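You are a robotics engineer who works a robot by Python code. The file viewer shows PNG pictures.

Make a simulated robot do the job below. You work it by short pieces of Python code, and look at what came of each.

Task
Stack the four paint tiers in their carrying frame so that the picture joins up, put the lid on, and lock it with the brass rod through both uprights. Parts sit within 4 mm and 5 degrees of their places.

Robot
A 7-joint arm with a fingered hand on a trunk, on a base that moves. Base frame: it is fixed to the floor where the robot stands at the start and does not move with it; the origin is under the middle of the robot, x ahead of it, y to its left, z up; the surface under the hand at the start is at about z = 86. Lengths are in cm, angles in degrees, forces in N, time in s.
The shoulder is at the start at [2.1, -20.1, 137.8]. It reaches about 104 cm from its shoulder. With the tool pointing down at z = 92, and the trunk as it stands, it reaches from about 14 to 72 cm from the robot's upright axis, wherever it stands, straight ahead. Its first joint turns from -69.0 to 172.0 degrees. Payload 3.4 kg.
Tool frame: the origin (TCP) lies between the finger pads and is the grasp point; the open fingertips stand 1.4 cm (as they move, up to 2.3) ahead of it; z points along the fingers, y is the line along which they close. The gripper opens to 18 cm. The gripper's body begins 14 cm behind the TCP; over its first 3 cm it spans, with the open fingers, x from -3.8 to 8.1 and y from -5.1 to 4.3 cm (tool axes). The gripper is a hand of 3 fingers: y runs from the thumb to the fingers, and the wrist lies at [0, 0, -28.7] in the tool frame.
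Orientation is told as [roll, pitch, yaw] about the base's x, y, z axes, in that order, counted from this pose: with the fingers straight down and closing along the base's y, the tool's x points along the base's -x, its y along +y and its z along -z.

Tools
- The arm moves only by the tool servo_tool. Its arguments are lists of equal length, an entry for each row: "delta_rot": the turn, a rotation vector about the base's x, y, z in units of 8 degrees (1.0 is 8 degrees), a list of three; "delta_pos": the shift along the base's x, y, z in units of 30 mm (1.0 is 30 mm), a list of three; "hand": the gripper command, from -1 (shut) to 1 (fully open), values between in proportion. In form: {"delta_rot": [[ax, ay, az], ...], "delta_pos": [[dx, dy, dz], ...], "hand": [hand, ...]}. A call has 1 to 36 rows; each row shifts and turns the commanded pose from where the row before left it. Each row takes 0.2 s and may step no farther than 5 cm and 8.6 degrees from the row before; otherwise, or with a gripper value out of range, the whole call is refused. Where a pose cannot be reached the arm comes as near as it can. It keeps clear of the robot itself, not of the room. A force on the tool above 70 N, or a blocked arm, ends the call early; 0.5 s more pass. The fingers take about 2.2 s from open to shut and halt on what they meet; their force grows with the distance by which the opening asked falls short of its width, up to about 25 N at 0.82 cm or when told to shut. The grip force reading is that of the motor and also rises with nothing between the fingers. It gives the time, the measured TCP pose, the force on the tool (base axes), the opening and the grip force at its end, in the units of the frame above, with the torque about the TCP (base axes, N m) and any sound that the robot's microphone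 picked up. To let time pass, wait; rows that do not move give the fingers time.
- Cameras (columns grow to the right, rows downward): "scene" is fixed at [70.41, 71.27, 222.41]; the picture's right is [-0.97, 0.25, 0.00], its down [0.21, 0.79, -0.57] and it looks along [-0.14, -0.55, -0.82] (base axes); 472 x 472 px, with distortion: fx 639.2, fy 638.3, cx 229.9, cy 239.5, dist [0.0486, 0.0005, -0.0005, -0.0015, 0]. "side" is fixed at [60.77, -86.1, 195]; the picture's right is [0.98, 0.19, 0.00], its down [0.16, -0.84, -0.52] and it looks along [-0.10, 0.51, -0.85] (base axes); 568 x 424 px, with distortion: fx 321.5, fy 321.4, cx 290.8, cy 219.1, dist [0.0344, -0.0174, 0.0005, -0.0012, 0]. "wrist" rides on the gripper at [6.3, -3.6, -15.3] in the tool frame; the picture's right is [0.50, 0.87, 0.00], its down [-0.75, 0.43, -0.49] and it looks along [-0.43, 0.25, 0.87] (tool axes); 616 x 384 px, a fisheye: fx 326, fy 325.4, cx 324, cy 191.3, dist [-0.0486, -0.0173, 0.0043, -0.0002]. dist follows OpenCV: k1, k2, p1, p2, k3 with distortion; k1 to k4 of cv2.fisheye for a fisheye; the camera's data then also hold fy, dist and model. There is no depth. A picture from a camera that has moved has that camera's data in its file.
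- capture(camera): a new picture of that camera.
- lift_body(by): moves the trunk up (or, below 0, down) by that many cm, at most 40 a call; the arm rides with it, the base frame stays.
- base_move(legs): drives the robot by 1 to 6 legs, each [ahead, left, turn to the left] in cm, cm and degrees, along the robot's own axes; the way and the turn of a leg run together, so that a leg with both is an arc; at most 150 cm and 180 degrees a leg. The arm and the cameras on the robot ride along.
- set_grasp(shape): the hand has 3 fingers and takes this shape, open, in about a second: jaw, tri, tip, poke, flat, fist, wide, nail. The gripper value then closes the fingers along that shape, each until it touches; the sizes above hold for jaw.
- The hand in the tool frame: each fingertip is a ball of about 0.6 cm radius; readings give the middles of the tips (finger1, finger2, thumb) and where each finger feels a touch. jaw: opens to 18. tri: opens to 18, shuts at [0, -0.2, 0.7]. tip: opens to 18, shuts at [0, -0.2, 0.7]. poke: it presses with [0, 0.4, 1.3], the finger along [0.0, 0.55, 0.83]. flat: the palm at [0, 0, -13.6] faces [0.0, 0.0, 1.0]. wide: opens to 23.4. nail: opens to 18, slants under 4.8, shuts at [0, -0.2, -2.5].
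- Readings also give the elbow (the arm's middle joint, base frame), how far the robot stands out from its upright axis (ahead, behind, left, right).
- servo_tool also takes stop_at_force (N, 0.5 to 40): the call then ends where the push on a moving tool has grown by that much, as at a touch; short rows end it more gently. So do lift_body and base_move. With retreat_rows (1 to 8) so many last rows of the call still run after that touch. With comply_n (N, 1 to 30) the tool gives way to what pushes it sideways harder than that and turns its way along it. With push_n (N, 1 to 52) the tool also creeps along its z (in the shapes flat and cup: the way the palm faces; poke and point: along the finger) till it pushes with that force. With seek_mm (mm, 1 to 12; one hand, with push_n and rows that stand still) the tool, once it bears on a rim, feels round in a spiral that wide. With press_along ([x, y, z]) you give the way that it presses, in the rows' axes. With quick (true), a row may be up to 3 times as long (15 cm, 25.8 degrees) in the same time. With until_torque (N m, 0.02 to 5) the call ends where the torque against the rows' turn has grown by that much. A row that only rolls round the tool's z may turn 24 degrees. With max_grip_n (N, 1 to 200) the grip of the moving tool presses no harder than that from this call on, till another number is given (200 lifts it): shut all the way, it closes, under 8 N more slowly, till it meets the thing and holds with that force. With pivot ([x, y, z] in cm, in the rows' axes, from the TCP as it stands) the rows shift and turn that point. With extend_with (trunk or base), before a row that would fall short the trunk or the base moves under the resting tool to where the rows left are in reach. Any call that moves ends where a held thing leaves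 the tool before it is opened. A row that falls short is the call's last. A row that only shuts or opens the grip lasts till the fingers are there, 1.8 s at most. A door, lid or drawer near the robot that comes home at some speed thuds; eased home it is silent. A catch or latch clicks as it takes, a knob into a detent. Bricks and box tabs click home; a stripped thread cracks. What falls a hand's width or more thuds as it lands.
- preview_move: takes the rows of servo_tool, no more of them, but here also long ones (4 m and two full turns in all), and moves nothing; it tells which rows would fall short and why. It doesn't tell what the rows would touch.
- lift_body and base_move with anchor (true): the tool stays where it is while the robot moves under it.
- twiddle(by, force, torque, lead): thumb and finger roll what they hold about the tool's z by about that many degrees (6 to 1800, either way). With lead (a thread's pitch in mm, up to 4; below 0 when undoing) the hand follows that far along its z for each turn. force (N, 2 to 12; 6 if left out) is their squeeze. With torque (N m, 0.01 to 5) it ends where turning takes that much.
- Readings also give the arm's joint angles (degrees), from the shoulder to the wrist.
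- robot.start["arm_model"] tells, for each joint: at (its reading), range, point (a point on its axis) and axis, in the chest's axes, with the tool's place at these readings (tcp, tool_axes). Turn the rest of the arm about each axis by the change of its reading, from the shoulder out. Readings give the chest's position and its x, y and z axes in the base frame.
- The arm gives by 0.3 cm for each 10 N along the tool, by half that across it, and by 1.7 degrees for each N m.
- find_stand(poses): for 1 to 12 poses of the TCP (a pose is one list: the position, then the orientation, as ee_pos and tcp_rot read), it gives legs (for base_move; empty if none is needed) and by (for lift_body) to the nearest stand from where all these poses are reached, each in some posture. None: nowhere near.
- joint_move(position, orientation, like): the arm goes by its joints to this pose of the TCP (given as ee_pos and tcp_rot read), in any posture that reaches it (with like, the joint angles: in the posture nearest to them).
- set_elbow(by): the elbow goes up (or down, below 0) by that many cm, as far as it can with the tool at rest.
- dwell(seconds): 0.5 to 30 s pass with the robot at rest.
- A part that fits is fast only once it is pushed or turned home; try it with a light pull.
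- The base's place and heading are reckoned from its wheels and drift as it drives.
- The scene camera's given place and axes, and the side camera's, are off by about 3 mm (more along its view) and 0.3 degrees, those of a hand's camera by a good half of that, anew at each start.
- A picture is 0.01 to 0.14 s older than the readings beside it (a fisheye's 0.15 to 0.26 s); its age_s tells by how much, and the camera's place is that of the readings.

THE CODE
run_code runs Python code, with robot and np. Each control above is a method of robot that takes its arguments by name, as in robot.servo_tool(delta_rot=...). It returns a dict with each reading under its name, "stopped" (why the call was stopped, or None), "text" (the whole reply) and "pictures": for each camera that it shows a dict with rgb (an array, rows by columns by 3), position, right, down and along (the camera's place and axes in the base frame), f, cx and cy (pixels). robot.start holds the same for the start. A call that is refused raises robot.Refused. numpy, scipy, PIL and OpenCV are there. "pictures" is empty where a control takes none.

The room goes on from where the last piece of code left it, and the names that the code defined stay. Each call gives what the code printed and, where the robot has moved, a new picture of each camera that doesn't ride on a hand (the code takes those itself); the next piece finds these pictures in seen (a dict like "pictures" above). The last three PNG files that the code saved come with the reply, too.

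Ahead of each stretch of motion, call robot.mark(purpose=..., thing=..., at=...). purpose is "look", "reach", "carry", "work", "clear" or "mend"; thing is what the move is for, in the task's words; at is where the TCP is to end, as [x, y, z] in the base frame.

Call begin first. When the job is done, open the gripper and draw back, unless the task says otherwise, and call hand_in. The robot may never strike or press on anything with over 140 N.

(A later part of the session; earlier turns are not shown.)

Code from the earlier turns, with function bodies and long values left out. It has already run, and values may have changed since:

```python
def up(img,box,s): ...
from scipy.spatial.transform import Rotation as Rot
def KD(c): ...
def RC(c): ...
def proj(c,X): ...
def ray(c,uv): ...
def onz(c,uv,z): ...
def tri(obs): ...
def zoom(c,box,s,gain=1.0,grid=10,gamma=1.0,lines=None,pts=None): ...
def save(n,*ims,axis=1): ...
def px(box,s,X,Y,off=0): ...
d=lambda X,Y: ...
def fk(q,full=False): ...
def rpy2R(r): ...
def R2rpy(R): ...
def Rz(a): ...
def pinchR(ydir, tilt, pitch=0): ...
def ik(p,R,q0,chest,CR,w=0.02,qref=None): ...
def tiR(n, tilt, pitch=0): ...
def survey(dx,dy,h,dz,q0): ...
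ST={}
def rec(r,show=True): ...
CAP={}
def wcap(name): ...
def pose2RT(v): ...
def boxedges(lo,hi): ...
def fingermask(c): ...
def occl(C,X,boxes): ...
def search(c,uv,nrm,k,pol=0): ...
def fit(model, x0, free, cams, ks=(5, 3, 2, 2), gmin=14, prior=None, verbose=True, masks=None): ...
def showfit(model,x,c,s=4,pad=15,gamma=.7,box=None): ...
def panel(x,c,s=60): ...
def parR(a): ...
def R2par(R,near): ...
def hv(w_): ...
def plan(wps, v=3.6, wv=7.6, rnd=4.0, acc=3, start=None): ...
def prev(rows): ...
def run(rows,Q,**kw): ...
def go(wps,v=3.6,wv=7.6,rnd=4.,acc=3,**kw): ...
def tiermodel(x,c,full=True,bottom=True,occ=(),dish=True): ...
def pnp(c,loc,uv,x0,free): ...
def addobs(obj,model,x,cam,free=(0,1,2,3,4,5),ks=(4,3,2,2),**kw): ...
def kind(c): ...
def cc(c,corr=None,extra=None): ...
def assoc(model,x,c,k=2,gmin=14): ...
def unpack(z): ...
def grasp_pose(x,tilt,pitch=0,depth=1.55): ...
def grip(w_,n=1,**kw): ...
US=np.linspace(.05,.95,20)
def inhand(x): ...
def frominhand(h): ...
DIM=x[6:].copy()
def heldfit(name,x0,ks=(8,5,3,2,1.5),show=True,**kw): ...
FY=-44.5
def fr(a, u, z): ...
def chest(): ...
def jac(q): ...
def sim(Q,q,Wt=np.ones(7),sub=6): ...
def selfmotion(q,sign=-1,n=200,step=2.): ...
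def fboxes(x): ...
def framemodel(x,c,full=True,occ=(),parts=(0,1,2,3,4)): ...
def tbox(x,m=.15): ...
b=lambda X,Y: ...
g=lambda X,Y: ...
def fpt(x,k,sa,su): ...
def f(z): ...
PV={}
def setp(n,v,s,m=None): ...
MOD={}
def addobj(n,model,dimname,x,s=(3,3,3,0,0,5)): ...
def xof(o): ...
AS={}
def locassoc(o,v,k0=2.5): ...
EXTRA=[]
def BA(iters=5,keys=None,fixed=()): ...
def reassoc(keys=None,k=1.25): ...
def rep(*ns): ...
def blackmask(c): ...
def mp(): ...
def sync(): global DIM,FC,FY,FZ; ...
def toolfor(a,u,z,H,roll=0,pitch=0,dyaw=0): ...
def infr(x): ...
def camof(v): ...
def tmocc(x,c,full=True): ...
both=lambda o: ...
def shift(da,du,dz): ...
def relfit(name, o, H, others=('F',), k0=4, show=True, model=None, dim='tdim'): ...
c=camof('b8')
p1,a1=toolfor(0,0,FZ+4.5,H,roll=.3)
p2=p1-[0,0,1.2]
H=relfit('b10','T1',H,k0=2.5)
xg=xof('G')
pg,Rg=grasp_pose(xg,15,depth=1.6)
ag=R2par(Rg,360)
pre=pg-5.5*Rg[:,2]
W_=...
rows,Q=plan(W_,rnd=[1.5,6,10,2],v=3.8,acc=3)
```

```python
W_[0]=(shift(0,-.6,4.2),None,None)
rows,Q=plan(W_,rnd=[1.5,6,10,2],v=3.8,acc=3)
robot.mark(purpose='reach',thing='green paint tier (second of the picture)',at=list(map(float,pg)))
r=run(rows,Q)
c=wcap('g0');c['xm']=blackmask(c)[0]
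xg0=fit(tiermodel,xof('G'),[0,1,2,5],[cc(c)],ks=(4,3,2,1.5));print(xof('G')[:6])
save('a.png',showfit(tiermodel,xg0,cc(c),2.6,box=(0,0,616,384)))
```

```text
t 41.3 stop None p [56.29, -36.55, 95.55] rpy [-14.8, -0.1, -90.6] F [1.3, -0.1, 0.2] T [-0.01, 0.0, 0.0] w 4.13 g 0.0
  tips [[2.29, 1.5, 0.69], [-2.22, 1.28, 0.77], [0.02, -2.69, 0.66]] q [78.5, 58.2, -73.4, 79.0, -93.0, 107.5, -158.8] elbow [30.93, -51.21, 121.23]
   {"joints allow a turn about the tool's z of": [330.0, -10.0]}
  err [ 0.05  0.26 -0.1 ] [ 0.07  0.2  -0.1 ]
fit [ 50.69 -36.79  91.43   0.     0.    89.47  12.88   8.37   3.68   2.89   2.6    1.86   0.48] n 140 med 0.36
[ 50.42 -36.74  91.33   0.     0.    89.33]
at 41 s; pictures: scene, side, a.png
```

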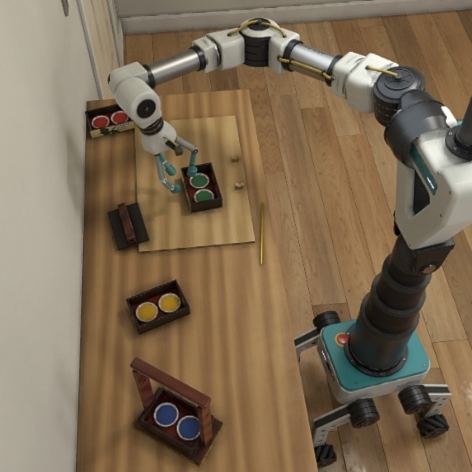

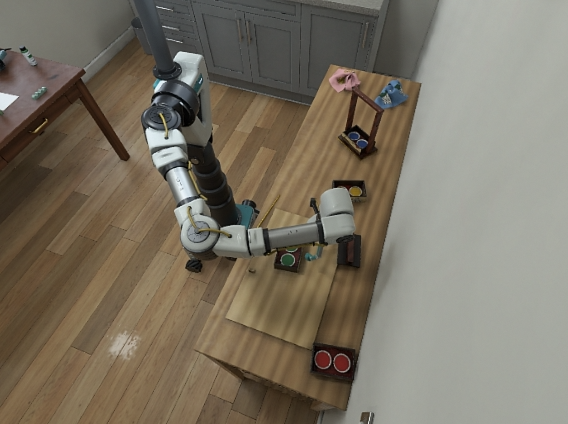

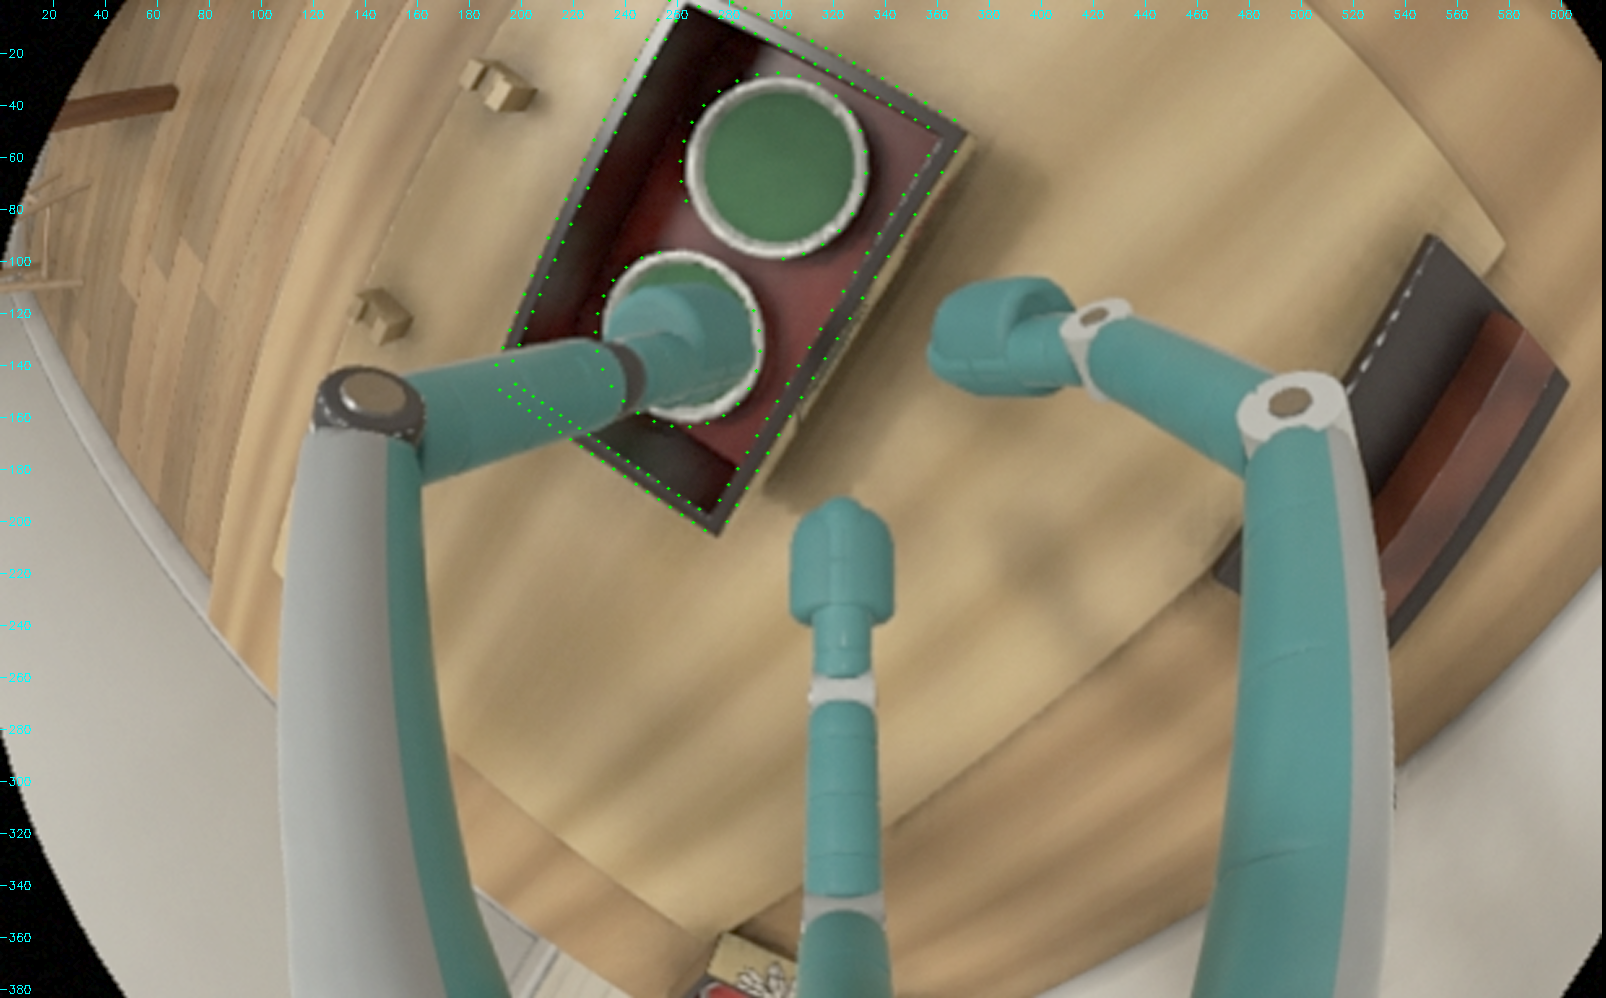

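```python
c=cc(CAP['g0'])
best=None
for dz in(0,-.4):
  for dx in(0,.2):
    x=fit(tiermodel,xof('G')+np.r_[dx,0,dz,np.zeros(10)],[0,1,2,5],[c],ks=(3,2,2,1.5,1.5))
    idx,q,n=assoc(tiermodel,x,c,2);e=np.mean(np.minimum(abs(((proj(c,tiermodel(x,c,False)[0][idx])-q)*n).sum(1)),1))
    if best is None or e<best[0]: best=(e,x)
print(best);xg0=best[1]
save('b.png',showfit(tiermodel,xg0,c,4))
pg,Rg=grasp_pose(xg0,15,depth=1.55);ag=R2par(Rg,360);print(pg,ag)
if np.linalg.norm(xg0[:3]-PV['G'][:3])<.6:
    r=go([(pg-2.5*Rg[:,2],ag,None),(pg,ag,None)],v=1.6,acc=2)
    r=grip(0,max_grip_n=8)
    xg1=heldfit('g1',xg0,ks=(5,3,2,1.5));H=inhand(xg1)
```

```text
fit [ 50.69 -36.79  91.43   0.     0.    89.47  12.88   8.37   3.68   2.89   2.6    1.86   0.48] n 140 med 0.35
fit [ 50.69 -36.79  91.43   0.     0.    89.47  12.88   8.37   3.68   2.89   2.6    1.86   0.48] n 140 med 0.35
fit [ 50.69 -36.79  91.43   0.     0.    89.47  12.88   8.37   3.68   2.89   2.6    1.86   0.48] n 140 med 0.35
fit [ 50.69 -36.79  91.43   0.     0.    89.47  12.88   8.37   3.68   2.89   2.6    1.86   0.48] n 140 med 0.35
(np.float64(0.4479384871912921), array([ 50.69, -36.79,  91.43,   0.  ,   0.  ,  89.47,  12.88,   8.37,   3.68,   2.89,   2.6 ,   1.86,   0.48]))
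[ 55.09 -36.83  90.48] [359.47 -15.     0.  ]
t 43.0 stop None p [55.05, -37.11, 90.64] rpy [-14.8, 0.0, -90.7] F [-0.7, -0.4, 0.3] T [0.01, 0.04, 0.03] w 4.13 g 0.0
  tips [[2.29, 1.5, 0.69], [-2.22, 1.28, 0.77], [0.02, -2.69, 0.66]] q [73.8, 59.6, -74.4, 80.2, -94.0, 102.3, -159.3] elbow [29.66, -51.45, 119.63]
   {"joints allow a turn about the tool's z of": [330.0, -10.0]}
  err [-0.04 -0.28  0.16] [-0.17  0.2   0.  ]
t 45.0 stop None p [55.04, -37.11, 90.62] rpy [-14.8, 0.0, -90.7] F [-0.8, -0.6, 0.3] T [0.0, -0.05, -0.01] w 0.63 g 7.8
  tips [[0.48, 0.29, 0.67], [-0.5, 0.29, 0.64], [-0.05, -1.16, 0.68]] q [73.7, 59.6, -74.4, 80.2, -94.0, 102.3, -159.3] elbow [29.66, -51.45, 119.63]
   {'mean force': [0.09, 0.06, 0.04], 'touch': [None, None, [-0.01, -0.7, 0.65]], "joints allow a turn about the tool's z of": [330.0, -10.0]}
fit [ 50.59 -36.66  91.34  -0.08  -0.84  88.86  12.88   8.37   3.68   2.89   2.6    1.86   0.48] n 118 med 0.38
tips in tier [[0.1, -4.56, -1.45], [-0.88, -4.57, -1.41], [-0.44, -3.16, -1.08]]
at 45 s; pictures: scene, side, b.png, a.png
```

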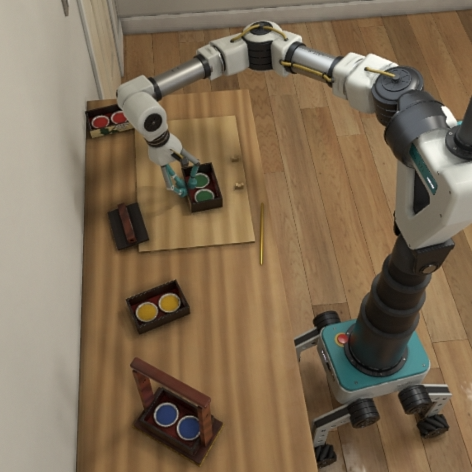

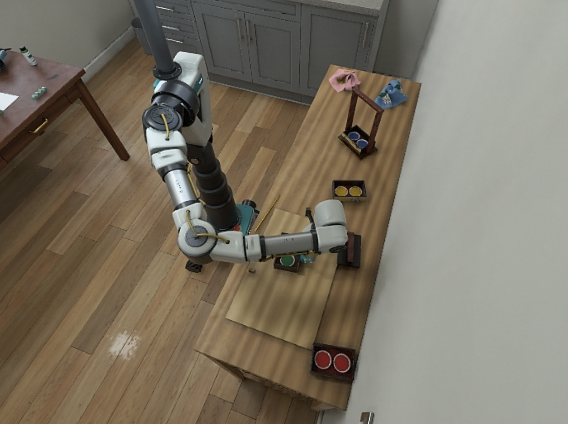

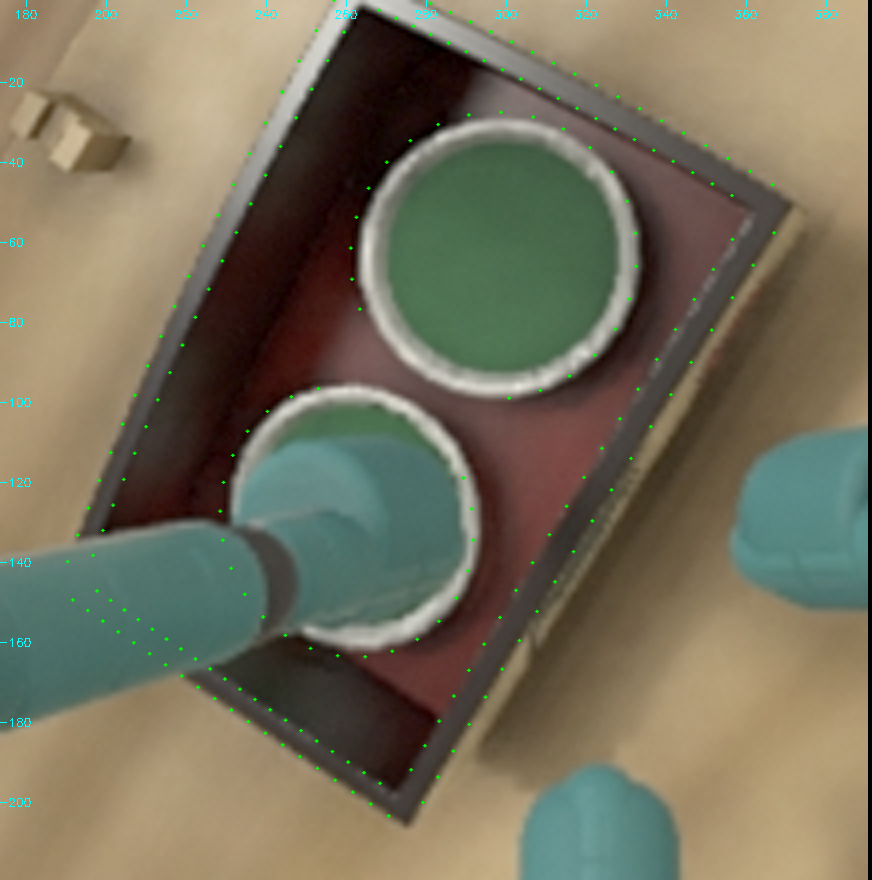

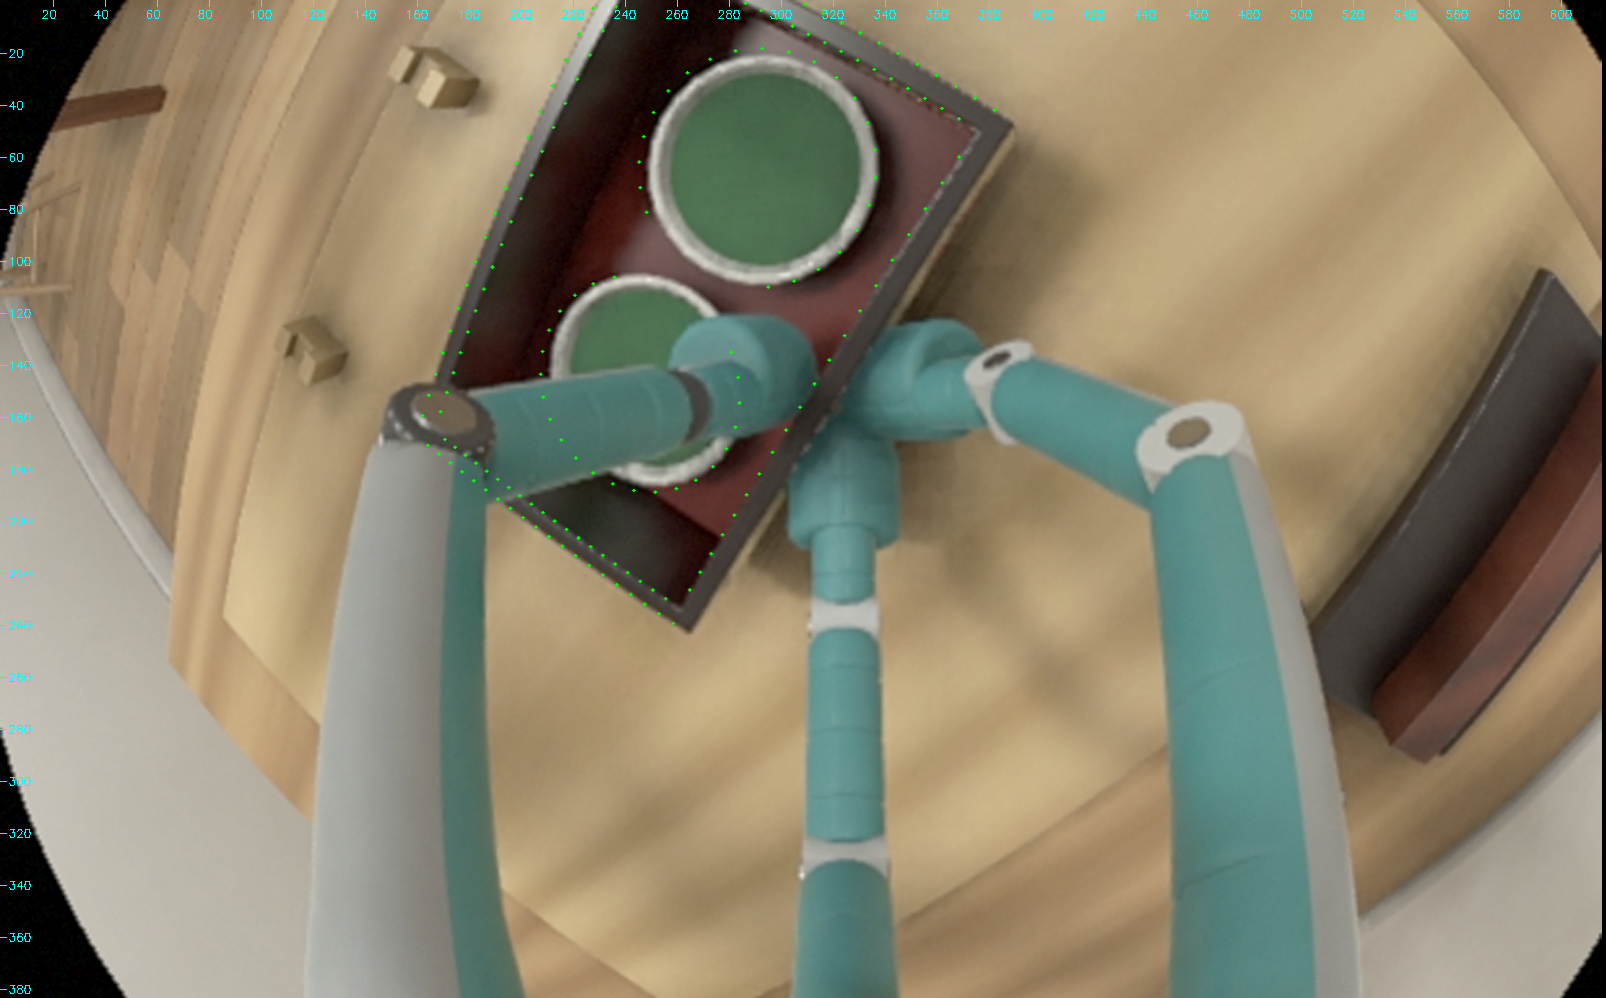

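```python
for o,d in [('G','gdim'),('Y','ydim'),('R','rdim')]:
    v=PV['tdim'].copy()
    if o=='G': v[2]+=.3;v[5]+=.5
    setp(d,v,.5);MOD[o]=(tiermodel,d)
def ties():
    b=PV['tdim'];return np.concatenate([np.r_[(PV[d]-b)[[0,1,3,4,6]]/.005,((PV[d][2]-PV[d][5])-(b[2]-b[5]))/.1] for d in('gdim','ydim','rdim')])
EXTRA[:]=[EXTRA[0],(['tdim','gdim','ydim','rdim'],ties),(['Y','R','ydim','rdim'],lambda:np.array([(PV['Y'][2]-PV['ydim'][5]-PV['R'][2]+PV['rdim'][5])/.03]))]
addobj('T1',tiermodel,'tdim',np.r_[PV['T1'][:3],0,0,PV['T1'][5]])
for k in [('B9','b9'),('F','b9')]: AS.pop(k,None)
locassoc('G','g0',4)
for i in range(4): BA(3);reassoc(k=1.75 if i<3 else 1.25)
BA(3);rep('wrist','tdim','gdim','ydim','rdim','fdim','F','T1','G','Y','R','ex_g0');sync();print(infr(PV['T1']))
save('a.png',showfit(tiermodel,xof('G'),camof('g0'),4),showfit(tiermodel,xof('G'),camof('b0'),5))
```

```text
BA med 0.147 step 0.073
BA med 0.143 step 0.023
BA med 0.144 step 0.007
BA med 0.144 step 0.004
BA med 0.142 step 0.003
wrist [ 0.03  0.1   0.02  0.2  -0.13 -0.04] sd [0.05 0.07 0.12 0.04 0.05 0.06]
tdim [12.9   8.41  3.2   2.89  2.6   1.77  0.47] sd [0.02 0.01 0.05 0.01 0.   0.02 0.  ]
gdim [12.9   8.42  3.76  2.89  2.6   2.31  0.47] sd [0.02 0.01 0.02 0.01 0.01 0.02 0.01]
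ydim [12.9   8.41  3.35  2.89  2.6   1.89  0.48] sd [0.02 0.01 0.03 0.01 0.01 0.03 0.01]
rdim [12.9   8.41  3.    2.89  2.6   1.55  0.47] sd [0.02 0.01 0.13 0.01 0.01 0.08 0.01]
fdim [16.47  9.9   1.2  12.99  8.4   0.43  0.44  6.68  0.93  2.78 22.45  1.15 16.53  1.86 15.68] sd [0.05 0.04 0.   0.05 0.03 0.03 0.02 0.02 0.02 0.02 0.11 0.13 0.06 0.06 0.1 ]
F [ 69.9   24.12  87.33   0.     0.   -44.42] sd [0.06 0.06 0.15 0.   0.   0.1 ]
T1 [ 69.94  24.16  90.99   0.     0.   -44.48] sd [0.06 0.06 0.15 0.   0.   0.14]
G [ 50.49 -36.73  91.25   0.     0.    89.34] sd [0.04 0.04 0.14 0.   0.   0.1 ]
Y [68.7  -4.45 89.98  0.    0.   10.5 ] sd [0.05 0.05 0.14 0.   0.   0.12]
R [ 70.35 -69.42  89.65   0.     0.   182.64] sd [0.06 0.07 0.17 0.   0.   0.37]
ex_g0 [-0.06  0.03 -0.03  0.01  0.01 -0.05] sd [0.07 0.07 0.04 0.09 0.09 0.09]
[-0.01  0.05  3.66  0.    0.   -0.06]
at 45 s; pictures: a.png
```

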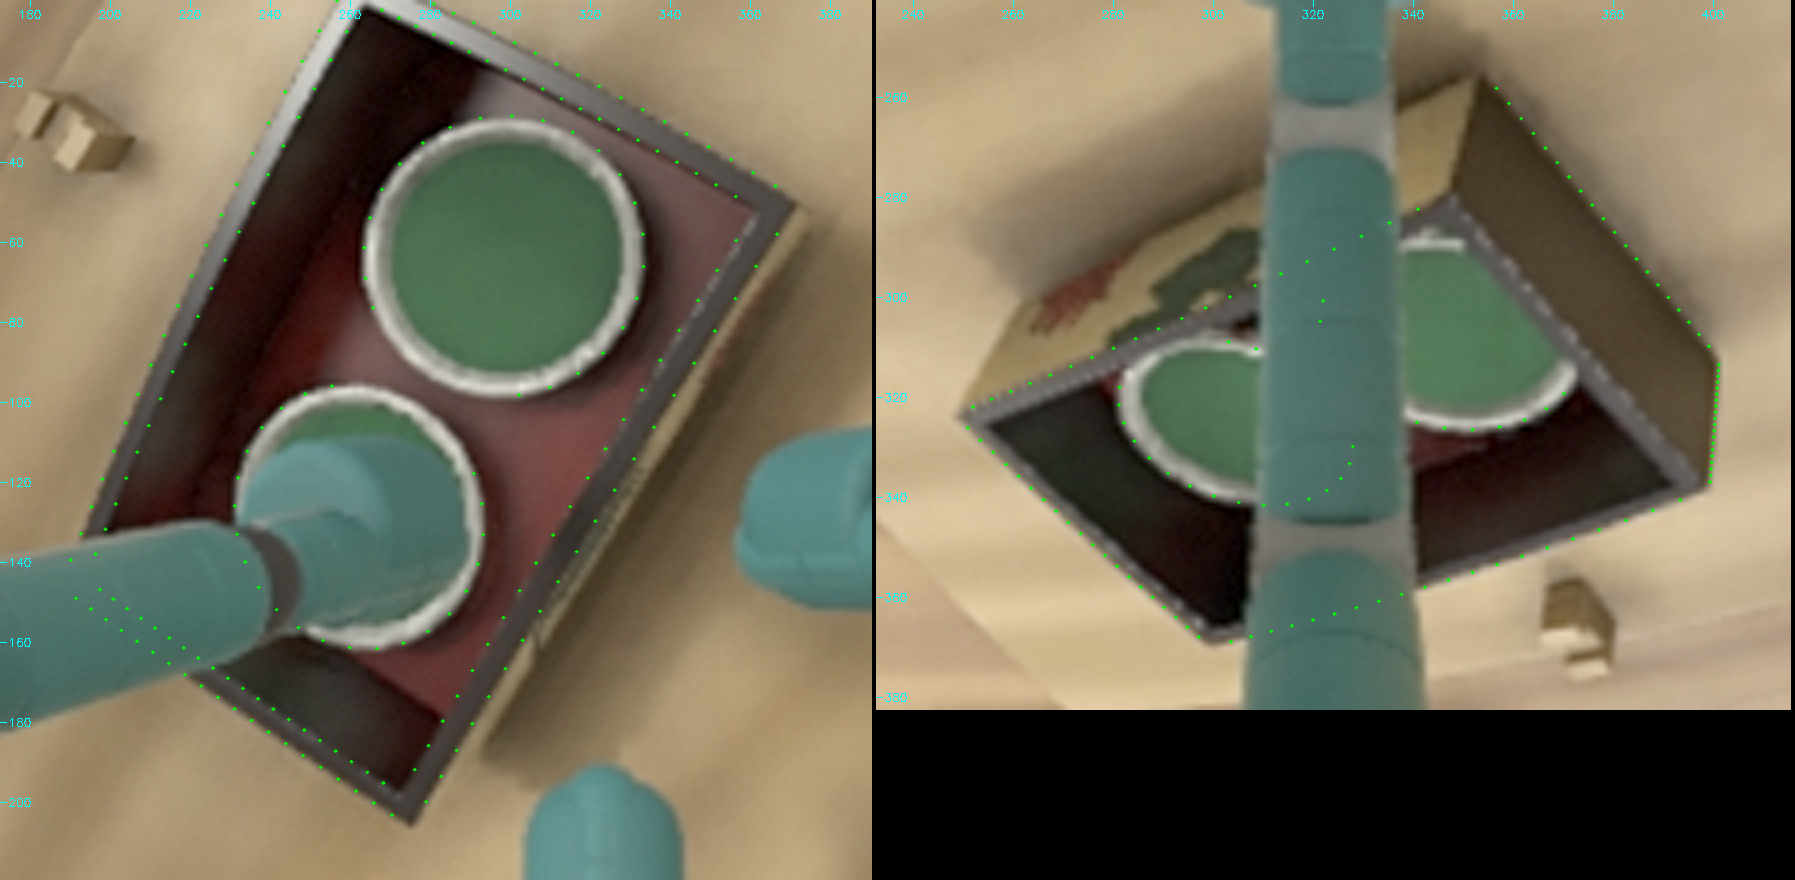

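```python
ST['cp']=np.array([55.02,-37.13,90.57])
def run(rows,Q,**kw):
    n=len(rows['hand']);k=-(-n//36);m=-(-n//k)
    for i in range(0,n,m):
        r=robot.servo_tool(**{a:b[i:i+m] for a,b in rows.items()},**kw)
        if r['stopped']: break
    ST['yd']=Q[-1,3];ST['hand']=Q[-1,6];rec(r);ST['yd']=R2par(ST['R'],ST['yd'])[0]
    ST['cp']=ST['p'].copy() if r['stopped'] else ST['cp']+Q[-1,:3]-Q[0,:3]
    print('  err',ST['p']-Q[-1,:3],R2par(ST['R'],ST['yd'])-Q[-1,3:6],'meas-cmd',ST['p']-ST['cp'])
    return r
def tbox(x,m=.15):
    R,t=pose2RT(x);d=x[6:] if len(x)>6 else DIM;return (R,t,[-d[0]/2-m,-d[1]/2-m,-d[2]-m],[d[0]/2+m,d[1]/2+m,m])
xg1=fit(tiermodel,np.r_[xg1[:6],PV['gdim']],range(6),[cc(CAP['g1'])],ks=(3,2,1.5));H=inhand(xg1)
ZT=PV['T1'][2]
ST['yd']=250;p,a=toolfor(0,-9,ZT+PV['gdim'][2]+.45+1.4,H);ST['yd']=359.3;print(p,a)
W_=[(ST['p']+[0,0,6],None,None),((54,-16,98.5),(296,-15,0),None),(p+np.r_[Rz(FY)[:2,:2]@[0,-6],1.2],a+[8,0,0],None),(p,a,None)]
rows,Q=plan(W_,rnd=[3,10,4],v=3.2,wv=6.5,acc=4);prev(rows)
robot.mark(purpose='carry',thing='green paint tier onto the blue one in the frame',at=list(map(float,fr(0,-4.4,94))))
r=run(rows,Q)
def relfit(name,o,H,others=('F',),k0=4,show=True,model=None,dim='tdim',ks=(5,3,2,1.5),box=None):
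    c=wcap(name);m,g_=blackmask(c);c['xm']=m|g_;model=model or tiermodel
    x=fit(model,np.r_[frominhand(H),PV[dim]],range(6),[cc(c)],ks=ks,verbose=False)
    addobj(o,model,dim,x[:6],3);c['tocc']=[(box or tbox)(x)];c['occ']=c['tocc']+[tbox(xof(k),.05) for k in others if k[0]=='T']
    Rf,tf=pose2RT(xof('F'));c['tocc']=c['tocc']+[(Rf,tf,lo,hi) for lo,hi in fboxes(xof('F'))[1:]]
    AS[o,name]=assoc(MOD[o][0],xof(o),camof(name),1.25)
    for k in others: locassoc(k,name,k0)
    keys=[(o,name)]+[(k,name) for k in others if (k,name) in AS];sv=EXTRA[:];EXTRA[:]=[]
    for i in range(3): BA(3,keys=keys,fixed=['wrist','tdim','gdim','rdim','ydim','fdim',dim]+list(others));reassoc(keys)
    EXTRA[:]=sv
    R,t=pose2RT(PV[o]);print('tips',((ST['p']+c['tips']@ST['R'].T-t)@R).round(2).tolist())
    print('n',[len(AS[k][0]) for k in keys],'ex',PV['ex_'+name],ST['sd']['ex_'+name]);print('REL',infr(PV[o]))
    if show: save('a.png',showfit(lambda x,c:[np.concatenate(k) for k in zip(*[MOD[j][0](xof(j),c) for j in (o,)+tuple(others)])],None,camof(name),3.2,box=(0,0,500,384)))
    return inhand(PV[o])
def stackm(x,c,full=True): return tiermodel(x,c,full,bottom=False,occ=c.get('tocc',()))
MOD['T1']=(stackm,'tdim');AS.pop(('T1','b10'),None)
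H=relfit('g2','G2',H,others=('F','T1'),dim='gdim',ks=(10,6,3,2,1.5))
```

```text
fit [ 50.46 -36.63  91.18  -0.26  -0.2   89.08  12.9    8.42   3.76   2.89   2.6    2.31   0.47] n 118 med 0.31
[60.1  14.71 96.01] [225.8  -15.06  -0.2 ]
27 rows: every row is in reach
fingertips at the last pose, as now bent (base frame): [[60.4, 14.3, 95.3], [59.7, 15.0, 95.3], [61.1, 15.7, 95.7]]
t 51.0 stop None p [60.13, 14.69, 96.03] rpy [-15.2, -0.2, 136.1] F [0.8, 0.0, -0.7] T [-0.05, 0.04, 0.01] w 0.64 g 7.5
  tips [[0.43, 0.4, 0.66], [-0.41, 0.42, 0.62], [0.0, -1.06, 0.72]] q [81.1, 12.0, -76.8, 84.8, -107.8, 85.9, 24.4] elbow [46.27, -25.07, 119.35]
   {'touch': [None, None, [-0.04, -0.68, 0.63]], "joints allow a turn about the tool's z of": [170.0, -190.0]}
  err [ 0.03 -0.02  0.02] [ 0.3  -0.14  0.  ] meas-cmd [0.05 0.   0.07]
BA med 0.148 step 0.008
BA med 0.136 step 0.0
BA med 0.134 step 0.0
tips [[0.05, -4.55, -1.43], [-0.79, -4.58, -1.42], [-0.4, -3.12, -1.12]]
n [95, 28, 56] ex [-0.12 -0.05  0.05 -0.03  0.06  0.08] [0.03 0.05 0.05 0.08 0.05 0.08]
REL [ 0.04 -9.23  9.37 -0.18  2.04  0.21]
at 51 s; pictures: scene, side, a.png
```

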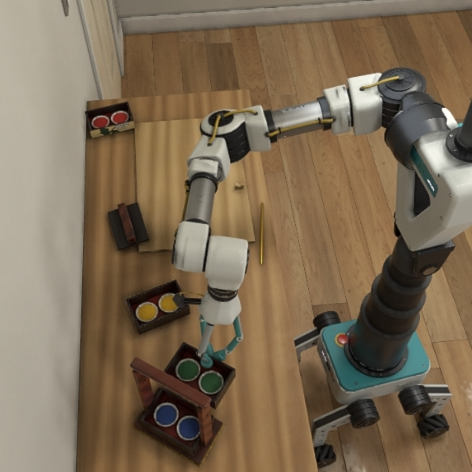

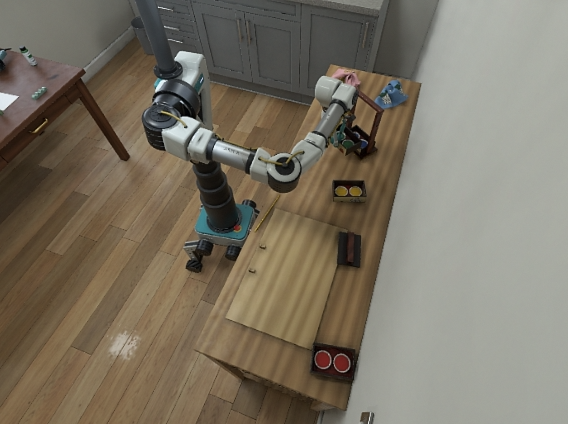

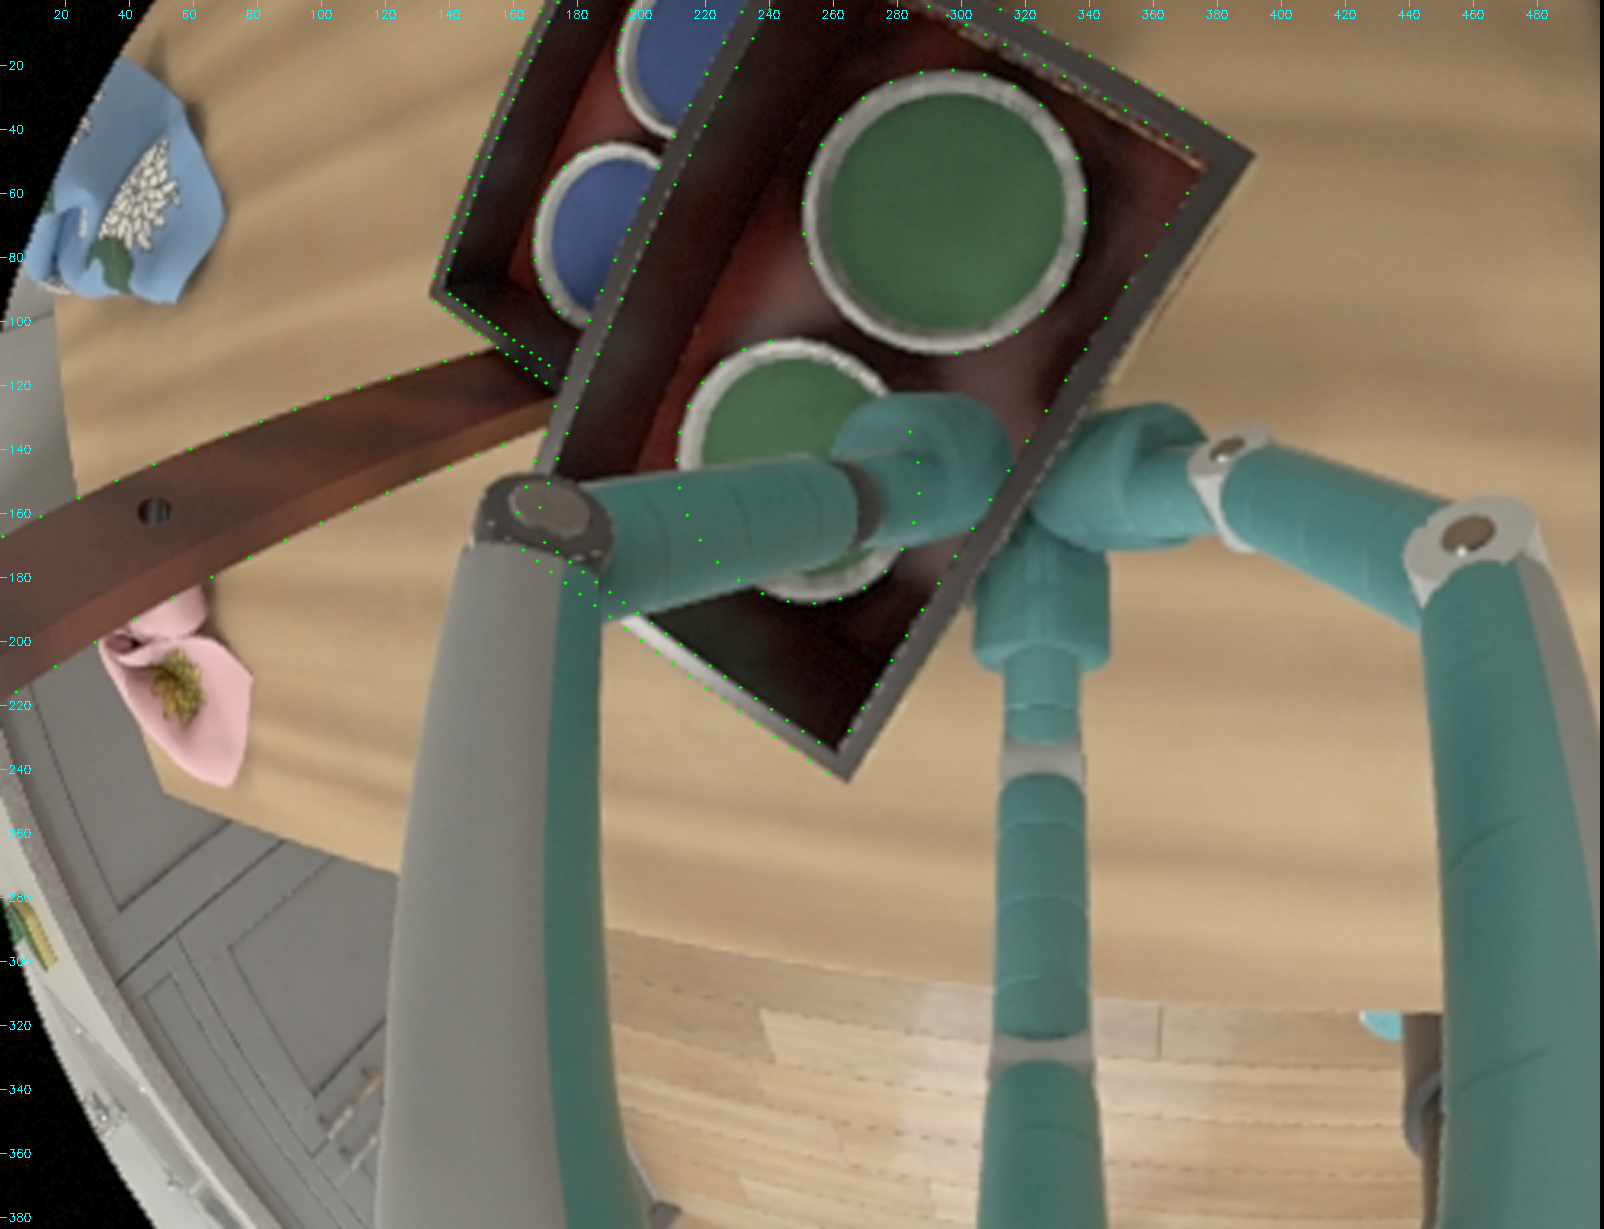

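```python
def slidein(H,zrim,u0,uend=0.03,roll=.5):
    p1,a1=toolfor(0,u0,zrim+.3,H,roll=roll+.3);p2,a2=toolfor(0,uend,zrim,H,roll=roll);print(p1,a1,p2,a2)
    return go([(p1,a1,None),(p2,a2,None)],v=.5,wv=1.2,acc=1,rnd=.4,stop_at_force=4)
r=slidein(H,ZT+PV['gdim'][2]+.45+.65,-7)
H=relfit('g3','G3',H,others=('F',),dim='gdim')
```

```text
[61.68 16.31 95.38] [225.86 -16.17   1.85] [66.6  21.33 95.1 ] [225.87 -15.87   1.84]
t 55.5 stop None p [66.41, 21.24, 95.19] rpy [-15.9, 1.9, 135.7] F [-0.5, -0.4, -1.8] T [-0.04, 0.06, -0.01] w 0.64 g 8.3
  tips [[0.43, 0.4, 0.66], [-0.41, 0.42, 0.62], [0.0, -1.06, 0.72]] q [82.6, -0.5, -77.5, 63.5, -110.4, 82.1, 16.3] elbow [46.37, -16.84, 120.3]
   {'touch': [None, None, [-0.02, -0.72, 0.64]], "joints allow a turn about the tool's z of": [160.0, -190.0]}
  err [-0.19 -0.09  0.09] [-0.17 -0.03  0.06] meas-cmd [-0.14 -0.09  0.15]
BA med 0.24 step 0.032
BA med 0.172 step 0.019
BA med 0.185 step 0.005
tips [[0.1, -4.6, -1.3], [-0.74, -4.64, -1.27], [-0.36, -3.18, -0.99]]
n [102, 41] ex [-0.05 -0.17  0.12 -0.08  0.07 -0.01] [0.02 0.03 0.01 0.07 0.05 0.07]
REL [-0.08 -0.14  8.54  1.54 -1.48 -1.04]
at 55 s; pictures: scene, side, a.png
```

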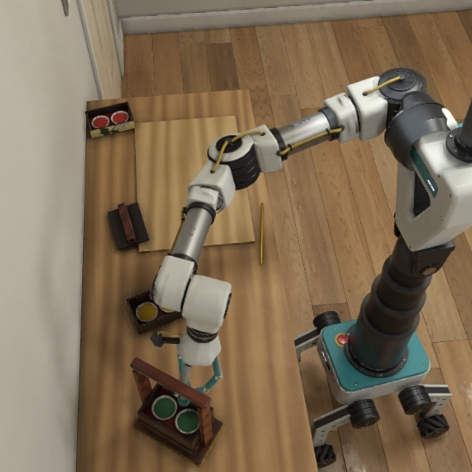

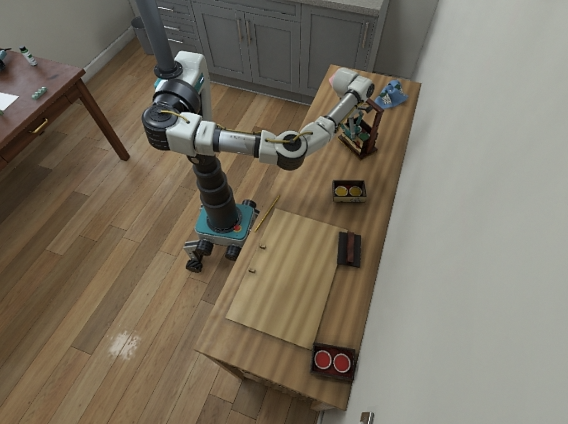

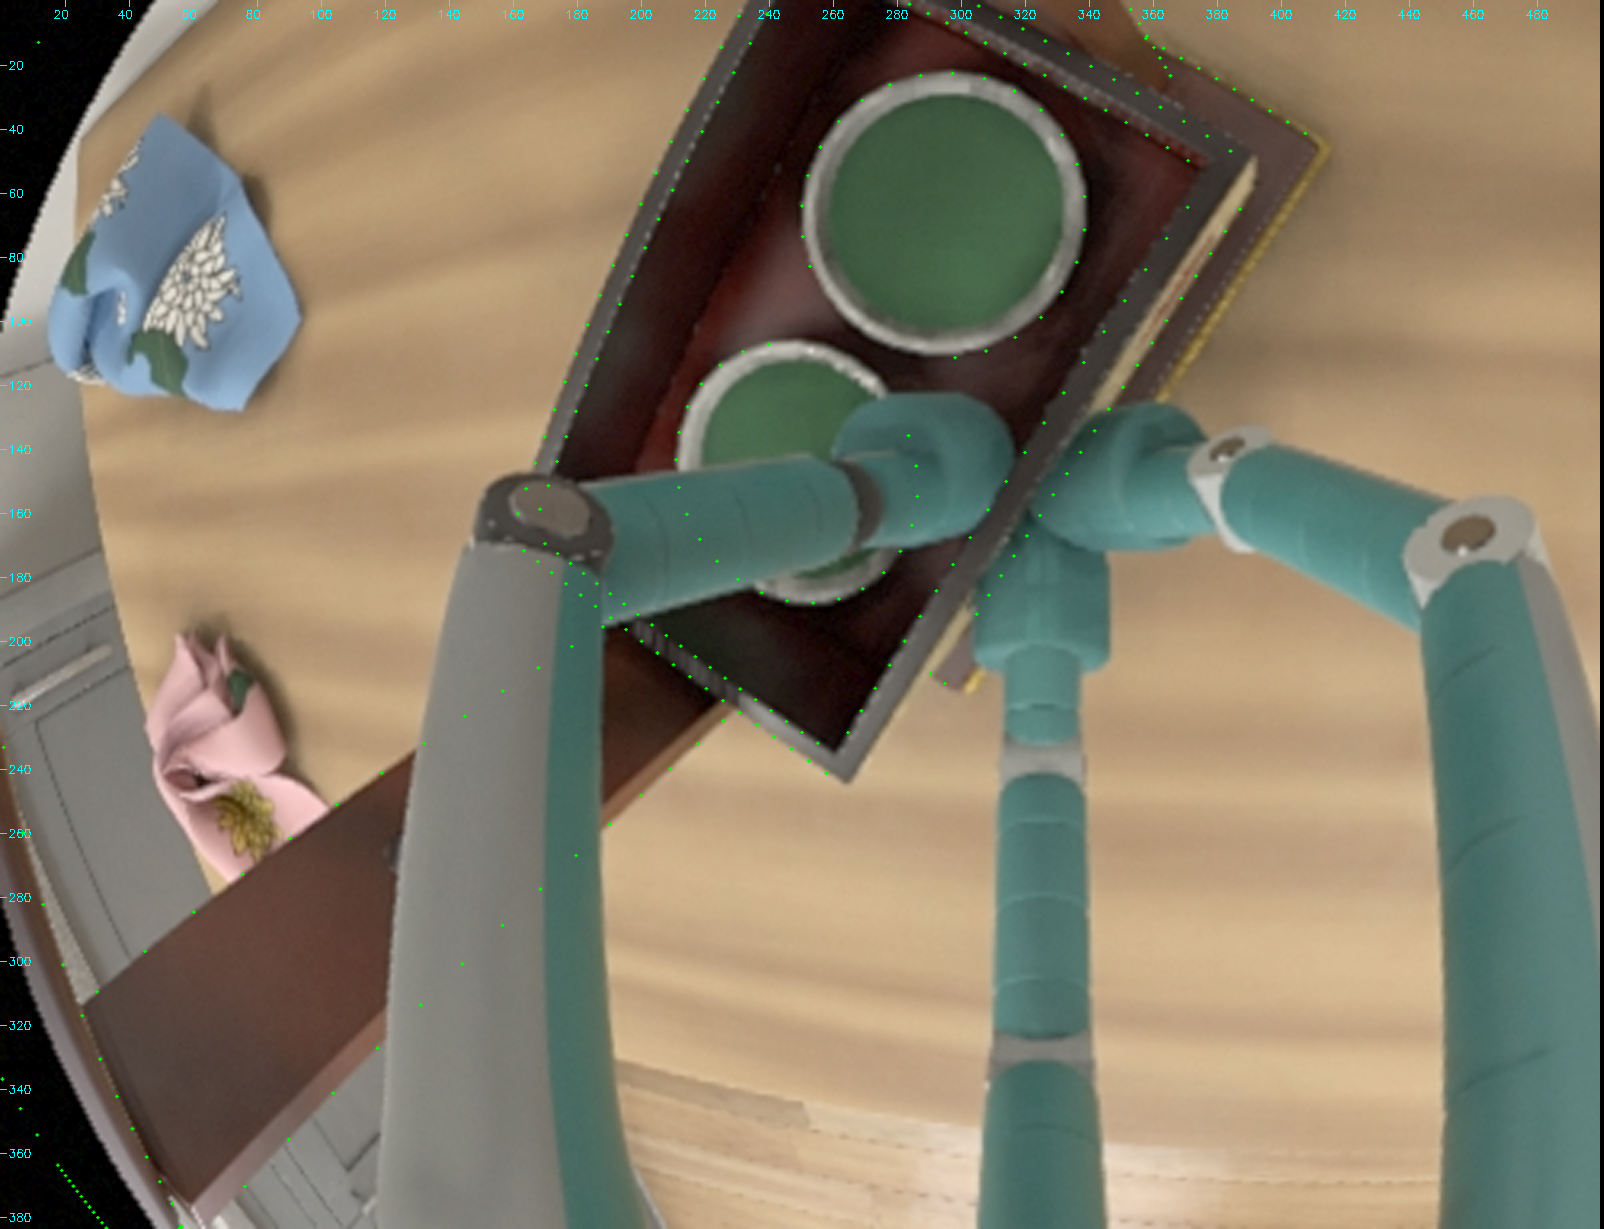

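```python
def fm_nohandle(x,c,full=True): return framemodel(x,c,full,parts=(0,1,2,4) if kind(c)=='wrist' else (0,1,2,3,4))
MOD['F']=(fm_nohandle,'fdim')
def Hof(o,v):  # in-hand pose from view v, in the true tool frame
    c=CAP[v];e=PV['ex_'+v];E=Rot.from_rotvec(np.radians(e[3:])).as_matrix();c0=cc(c,PV)
    Rt=E@c['tR'];pt=c0['position']+e[:3]+E@(c['tp']-c0['position']);R,t=pose2RT(PV[o]);return Rt.T@R,Rt.T@(t-pt)
def truetool(v):
    c=CAP[v];e=PV['ex_'+v];E=Rot.from_rotvec(np.radians(e[3:])).as_matrix();c0=cc(c,PV)
    return E@c['tR'],c0['position']+e[:3]+E@(c['tp']-c0['position'])
def keepfit(v,o,o0,v0,dim,others=('F',),new=True):
    # tier's picture in view v compared with view v0 (dishes and inner rim only); frame fitted for the hand's true pose
    if new: c=wcap(v);m,g_=blackmask(c);c['xm']=m|g_
    c=CAP[v];Ht=Hof(o0,v0);setp('ex_'+v,np.zeros(6),[.08]*3+[.1]*3)
    def xx():
        Rt,pt=truetool(v);return np.r_[pt+Rt@Ht[1],Rot.from_matrix(Rt@Ht[0]).as_euler('xyz',degrees=True),PV[dim]]
    c['occ']=[tbox(xx())]+[tbox(xof(k),.05) for k in MOD if k[0]=='T' and len(k)==2];c['tocc']=[tbox(xx())]
    for k in others: locassoc(k,v,3)
    keys=[(k,v) for k in others];sv=EXTRA[:];EXTRA[:]=[]
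    for i in range(3): BA(3,keys=keys,fixed=['wrist','tdim','gdim','rdim','ydim','fdim']+list(others));reassoc(keys)
    EXTRA[:]=sv;x=xx();addobj(o,tiermodel,dim,x[:6],3);AS.pop((o,v),None)
    idx,q,n=AS[o0,v0];cam=camof(v);uv=q;pol=tiermodel(x,cam)
    off,g=search(c,q,n,2);off0,_=search(CAP[v0],q,n,2);m=idx>=16*len(US)
    print('dish shift px',np.percentile(abs(off-off0)[m],[50,90]).round(2),'ex',PV['ex_'+v],'n',[len(AS[k][0]) for k in keys]);print('REL',infr(x))
    save('a.png',showfit(lambda x,c:[np.concatenate(k) for k in zip(*[MOD[j][0](xof(j),c) for j in (o,)+tuple(others)])],None,cam,3.2,box=(0,0,500,384)))
    return inhand(x)
H=keepfit('g3','G3','G2','g2','gdim',new=False)
save('b.png',showfit(both('G3'),None,camof('g3'),8,box=(300,0,440,140)),showfit(both('G3'),None,camof('g3'),8,box=(230,170,320,260)))
```

```text
BA med 0.224 step 0.032
BA med 0.151 step 0.004
BA med 0.137 step 0.001
dish shift px [0.23 0.57] ex [-0.04 -0.18  0.   -0.06  0.05  0.02] n [28]
REL [ 0.11 -0.21  8.55  0.52 -0.09 -0.23]
at 55 s; pictures: a.png, b.png
```

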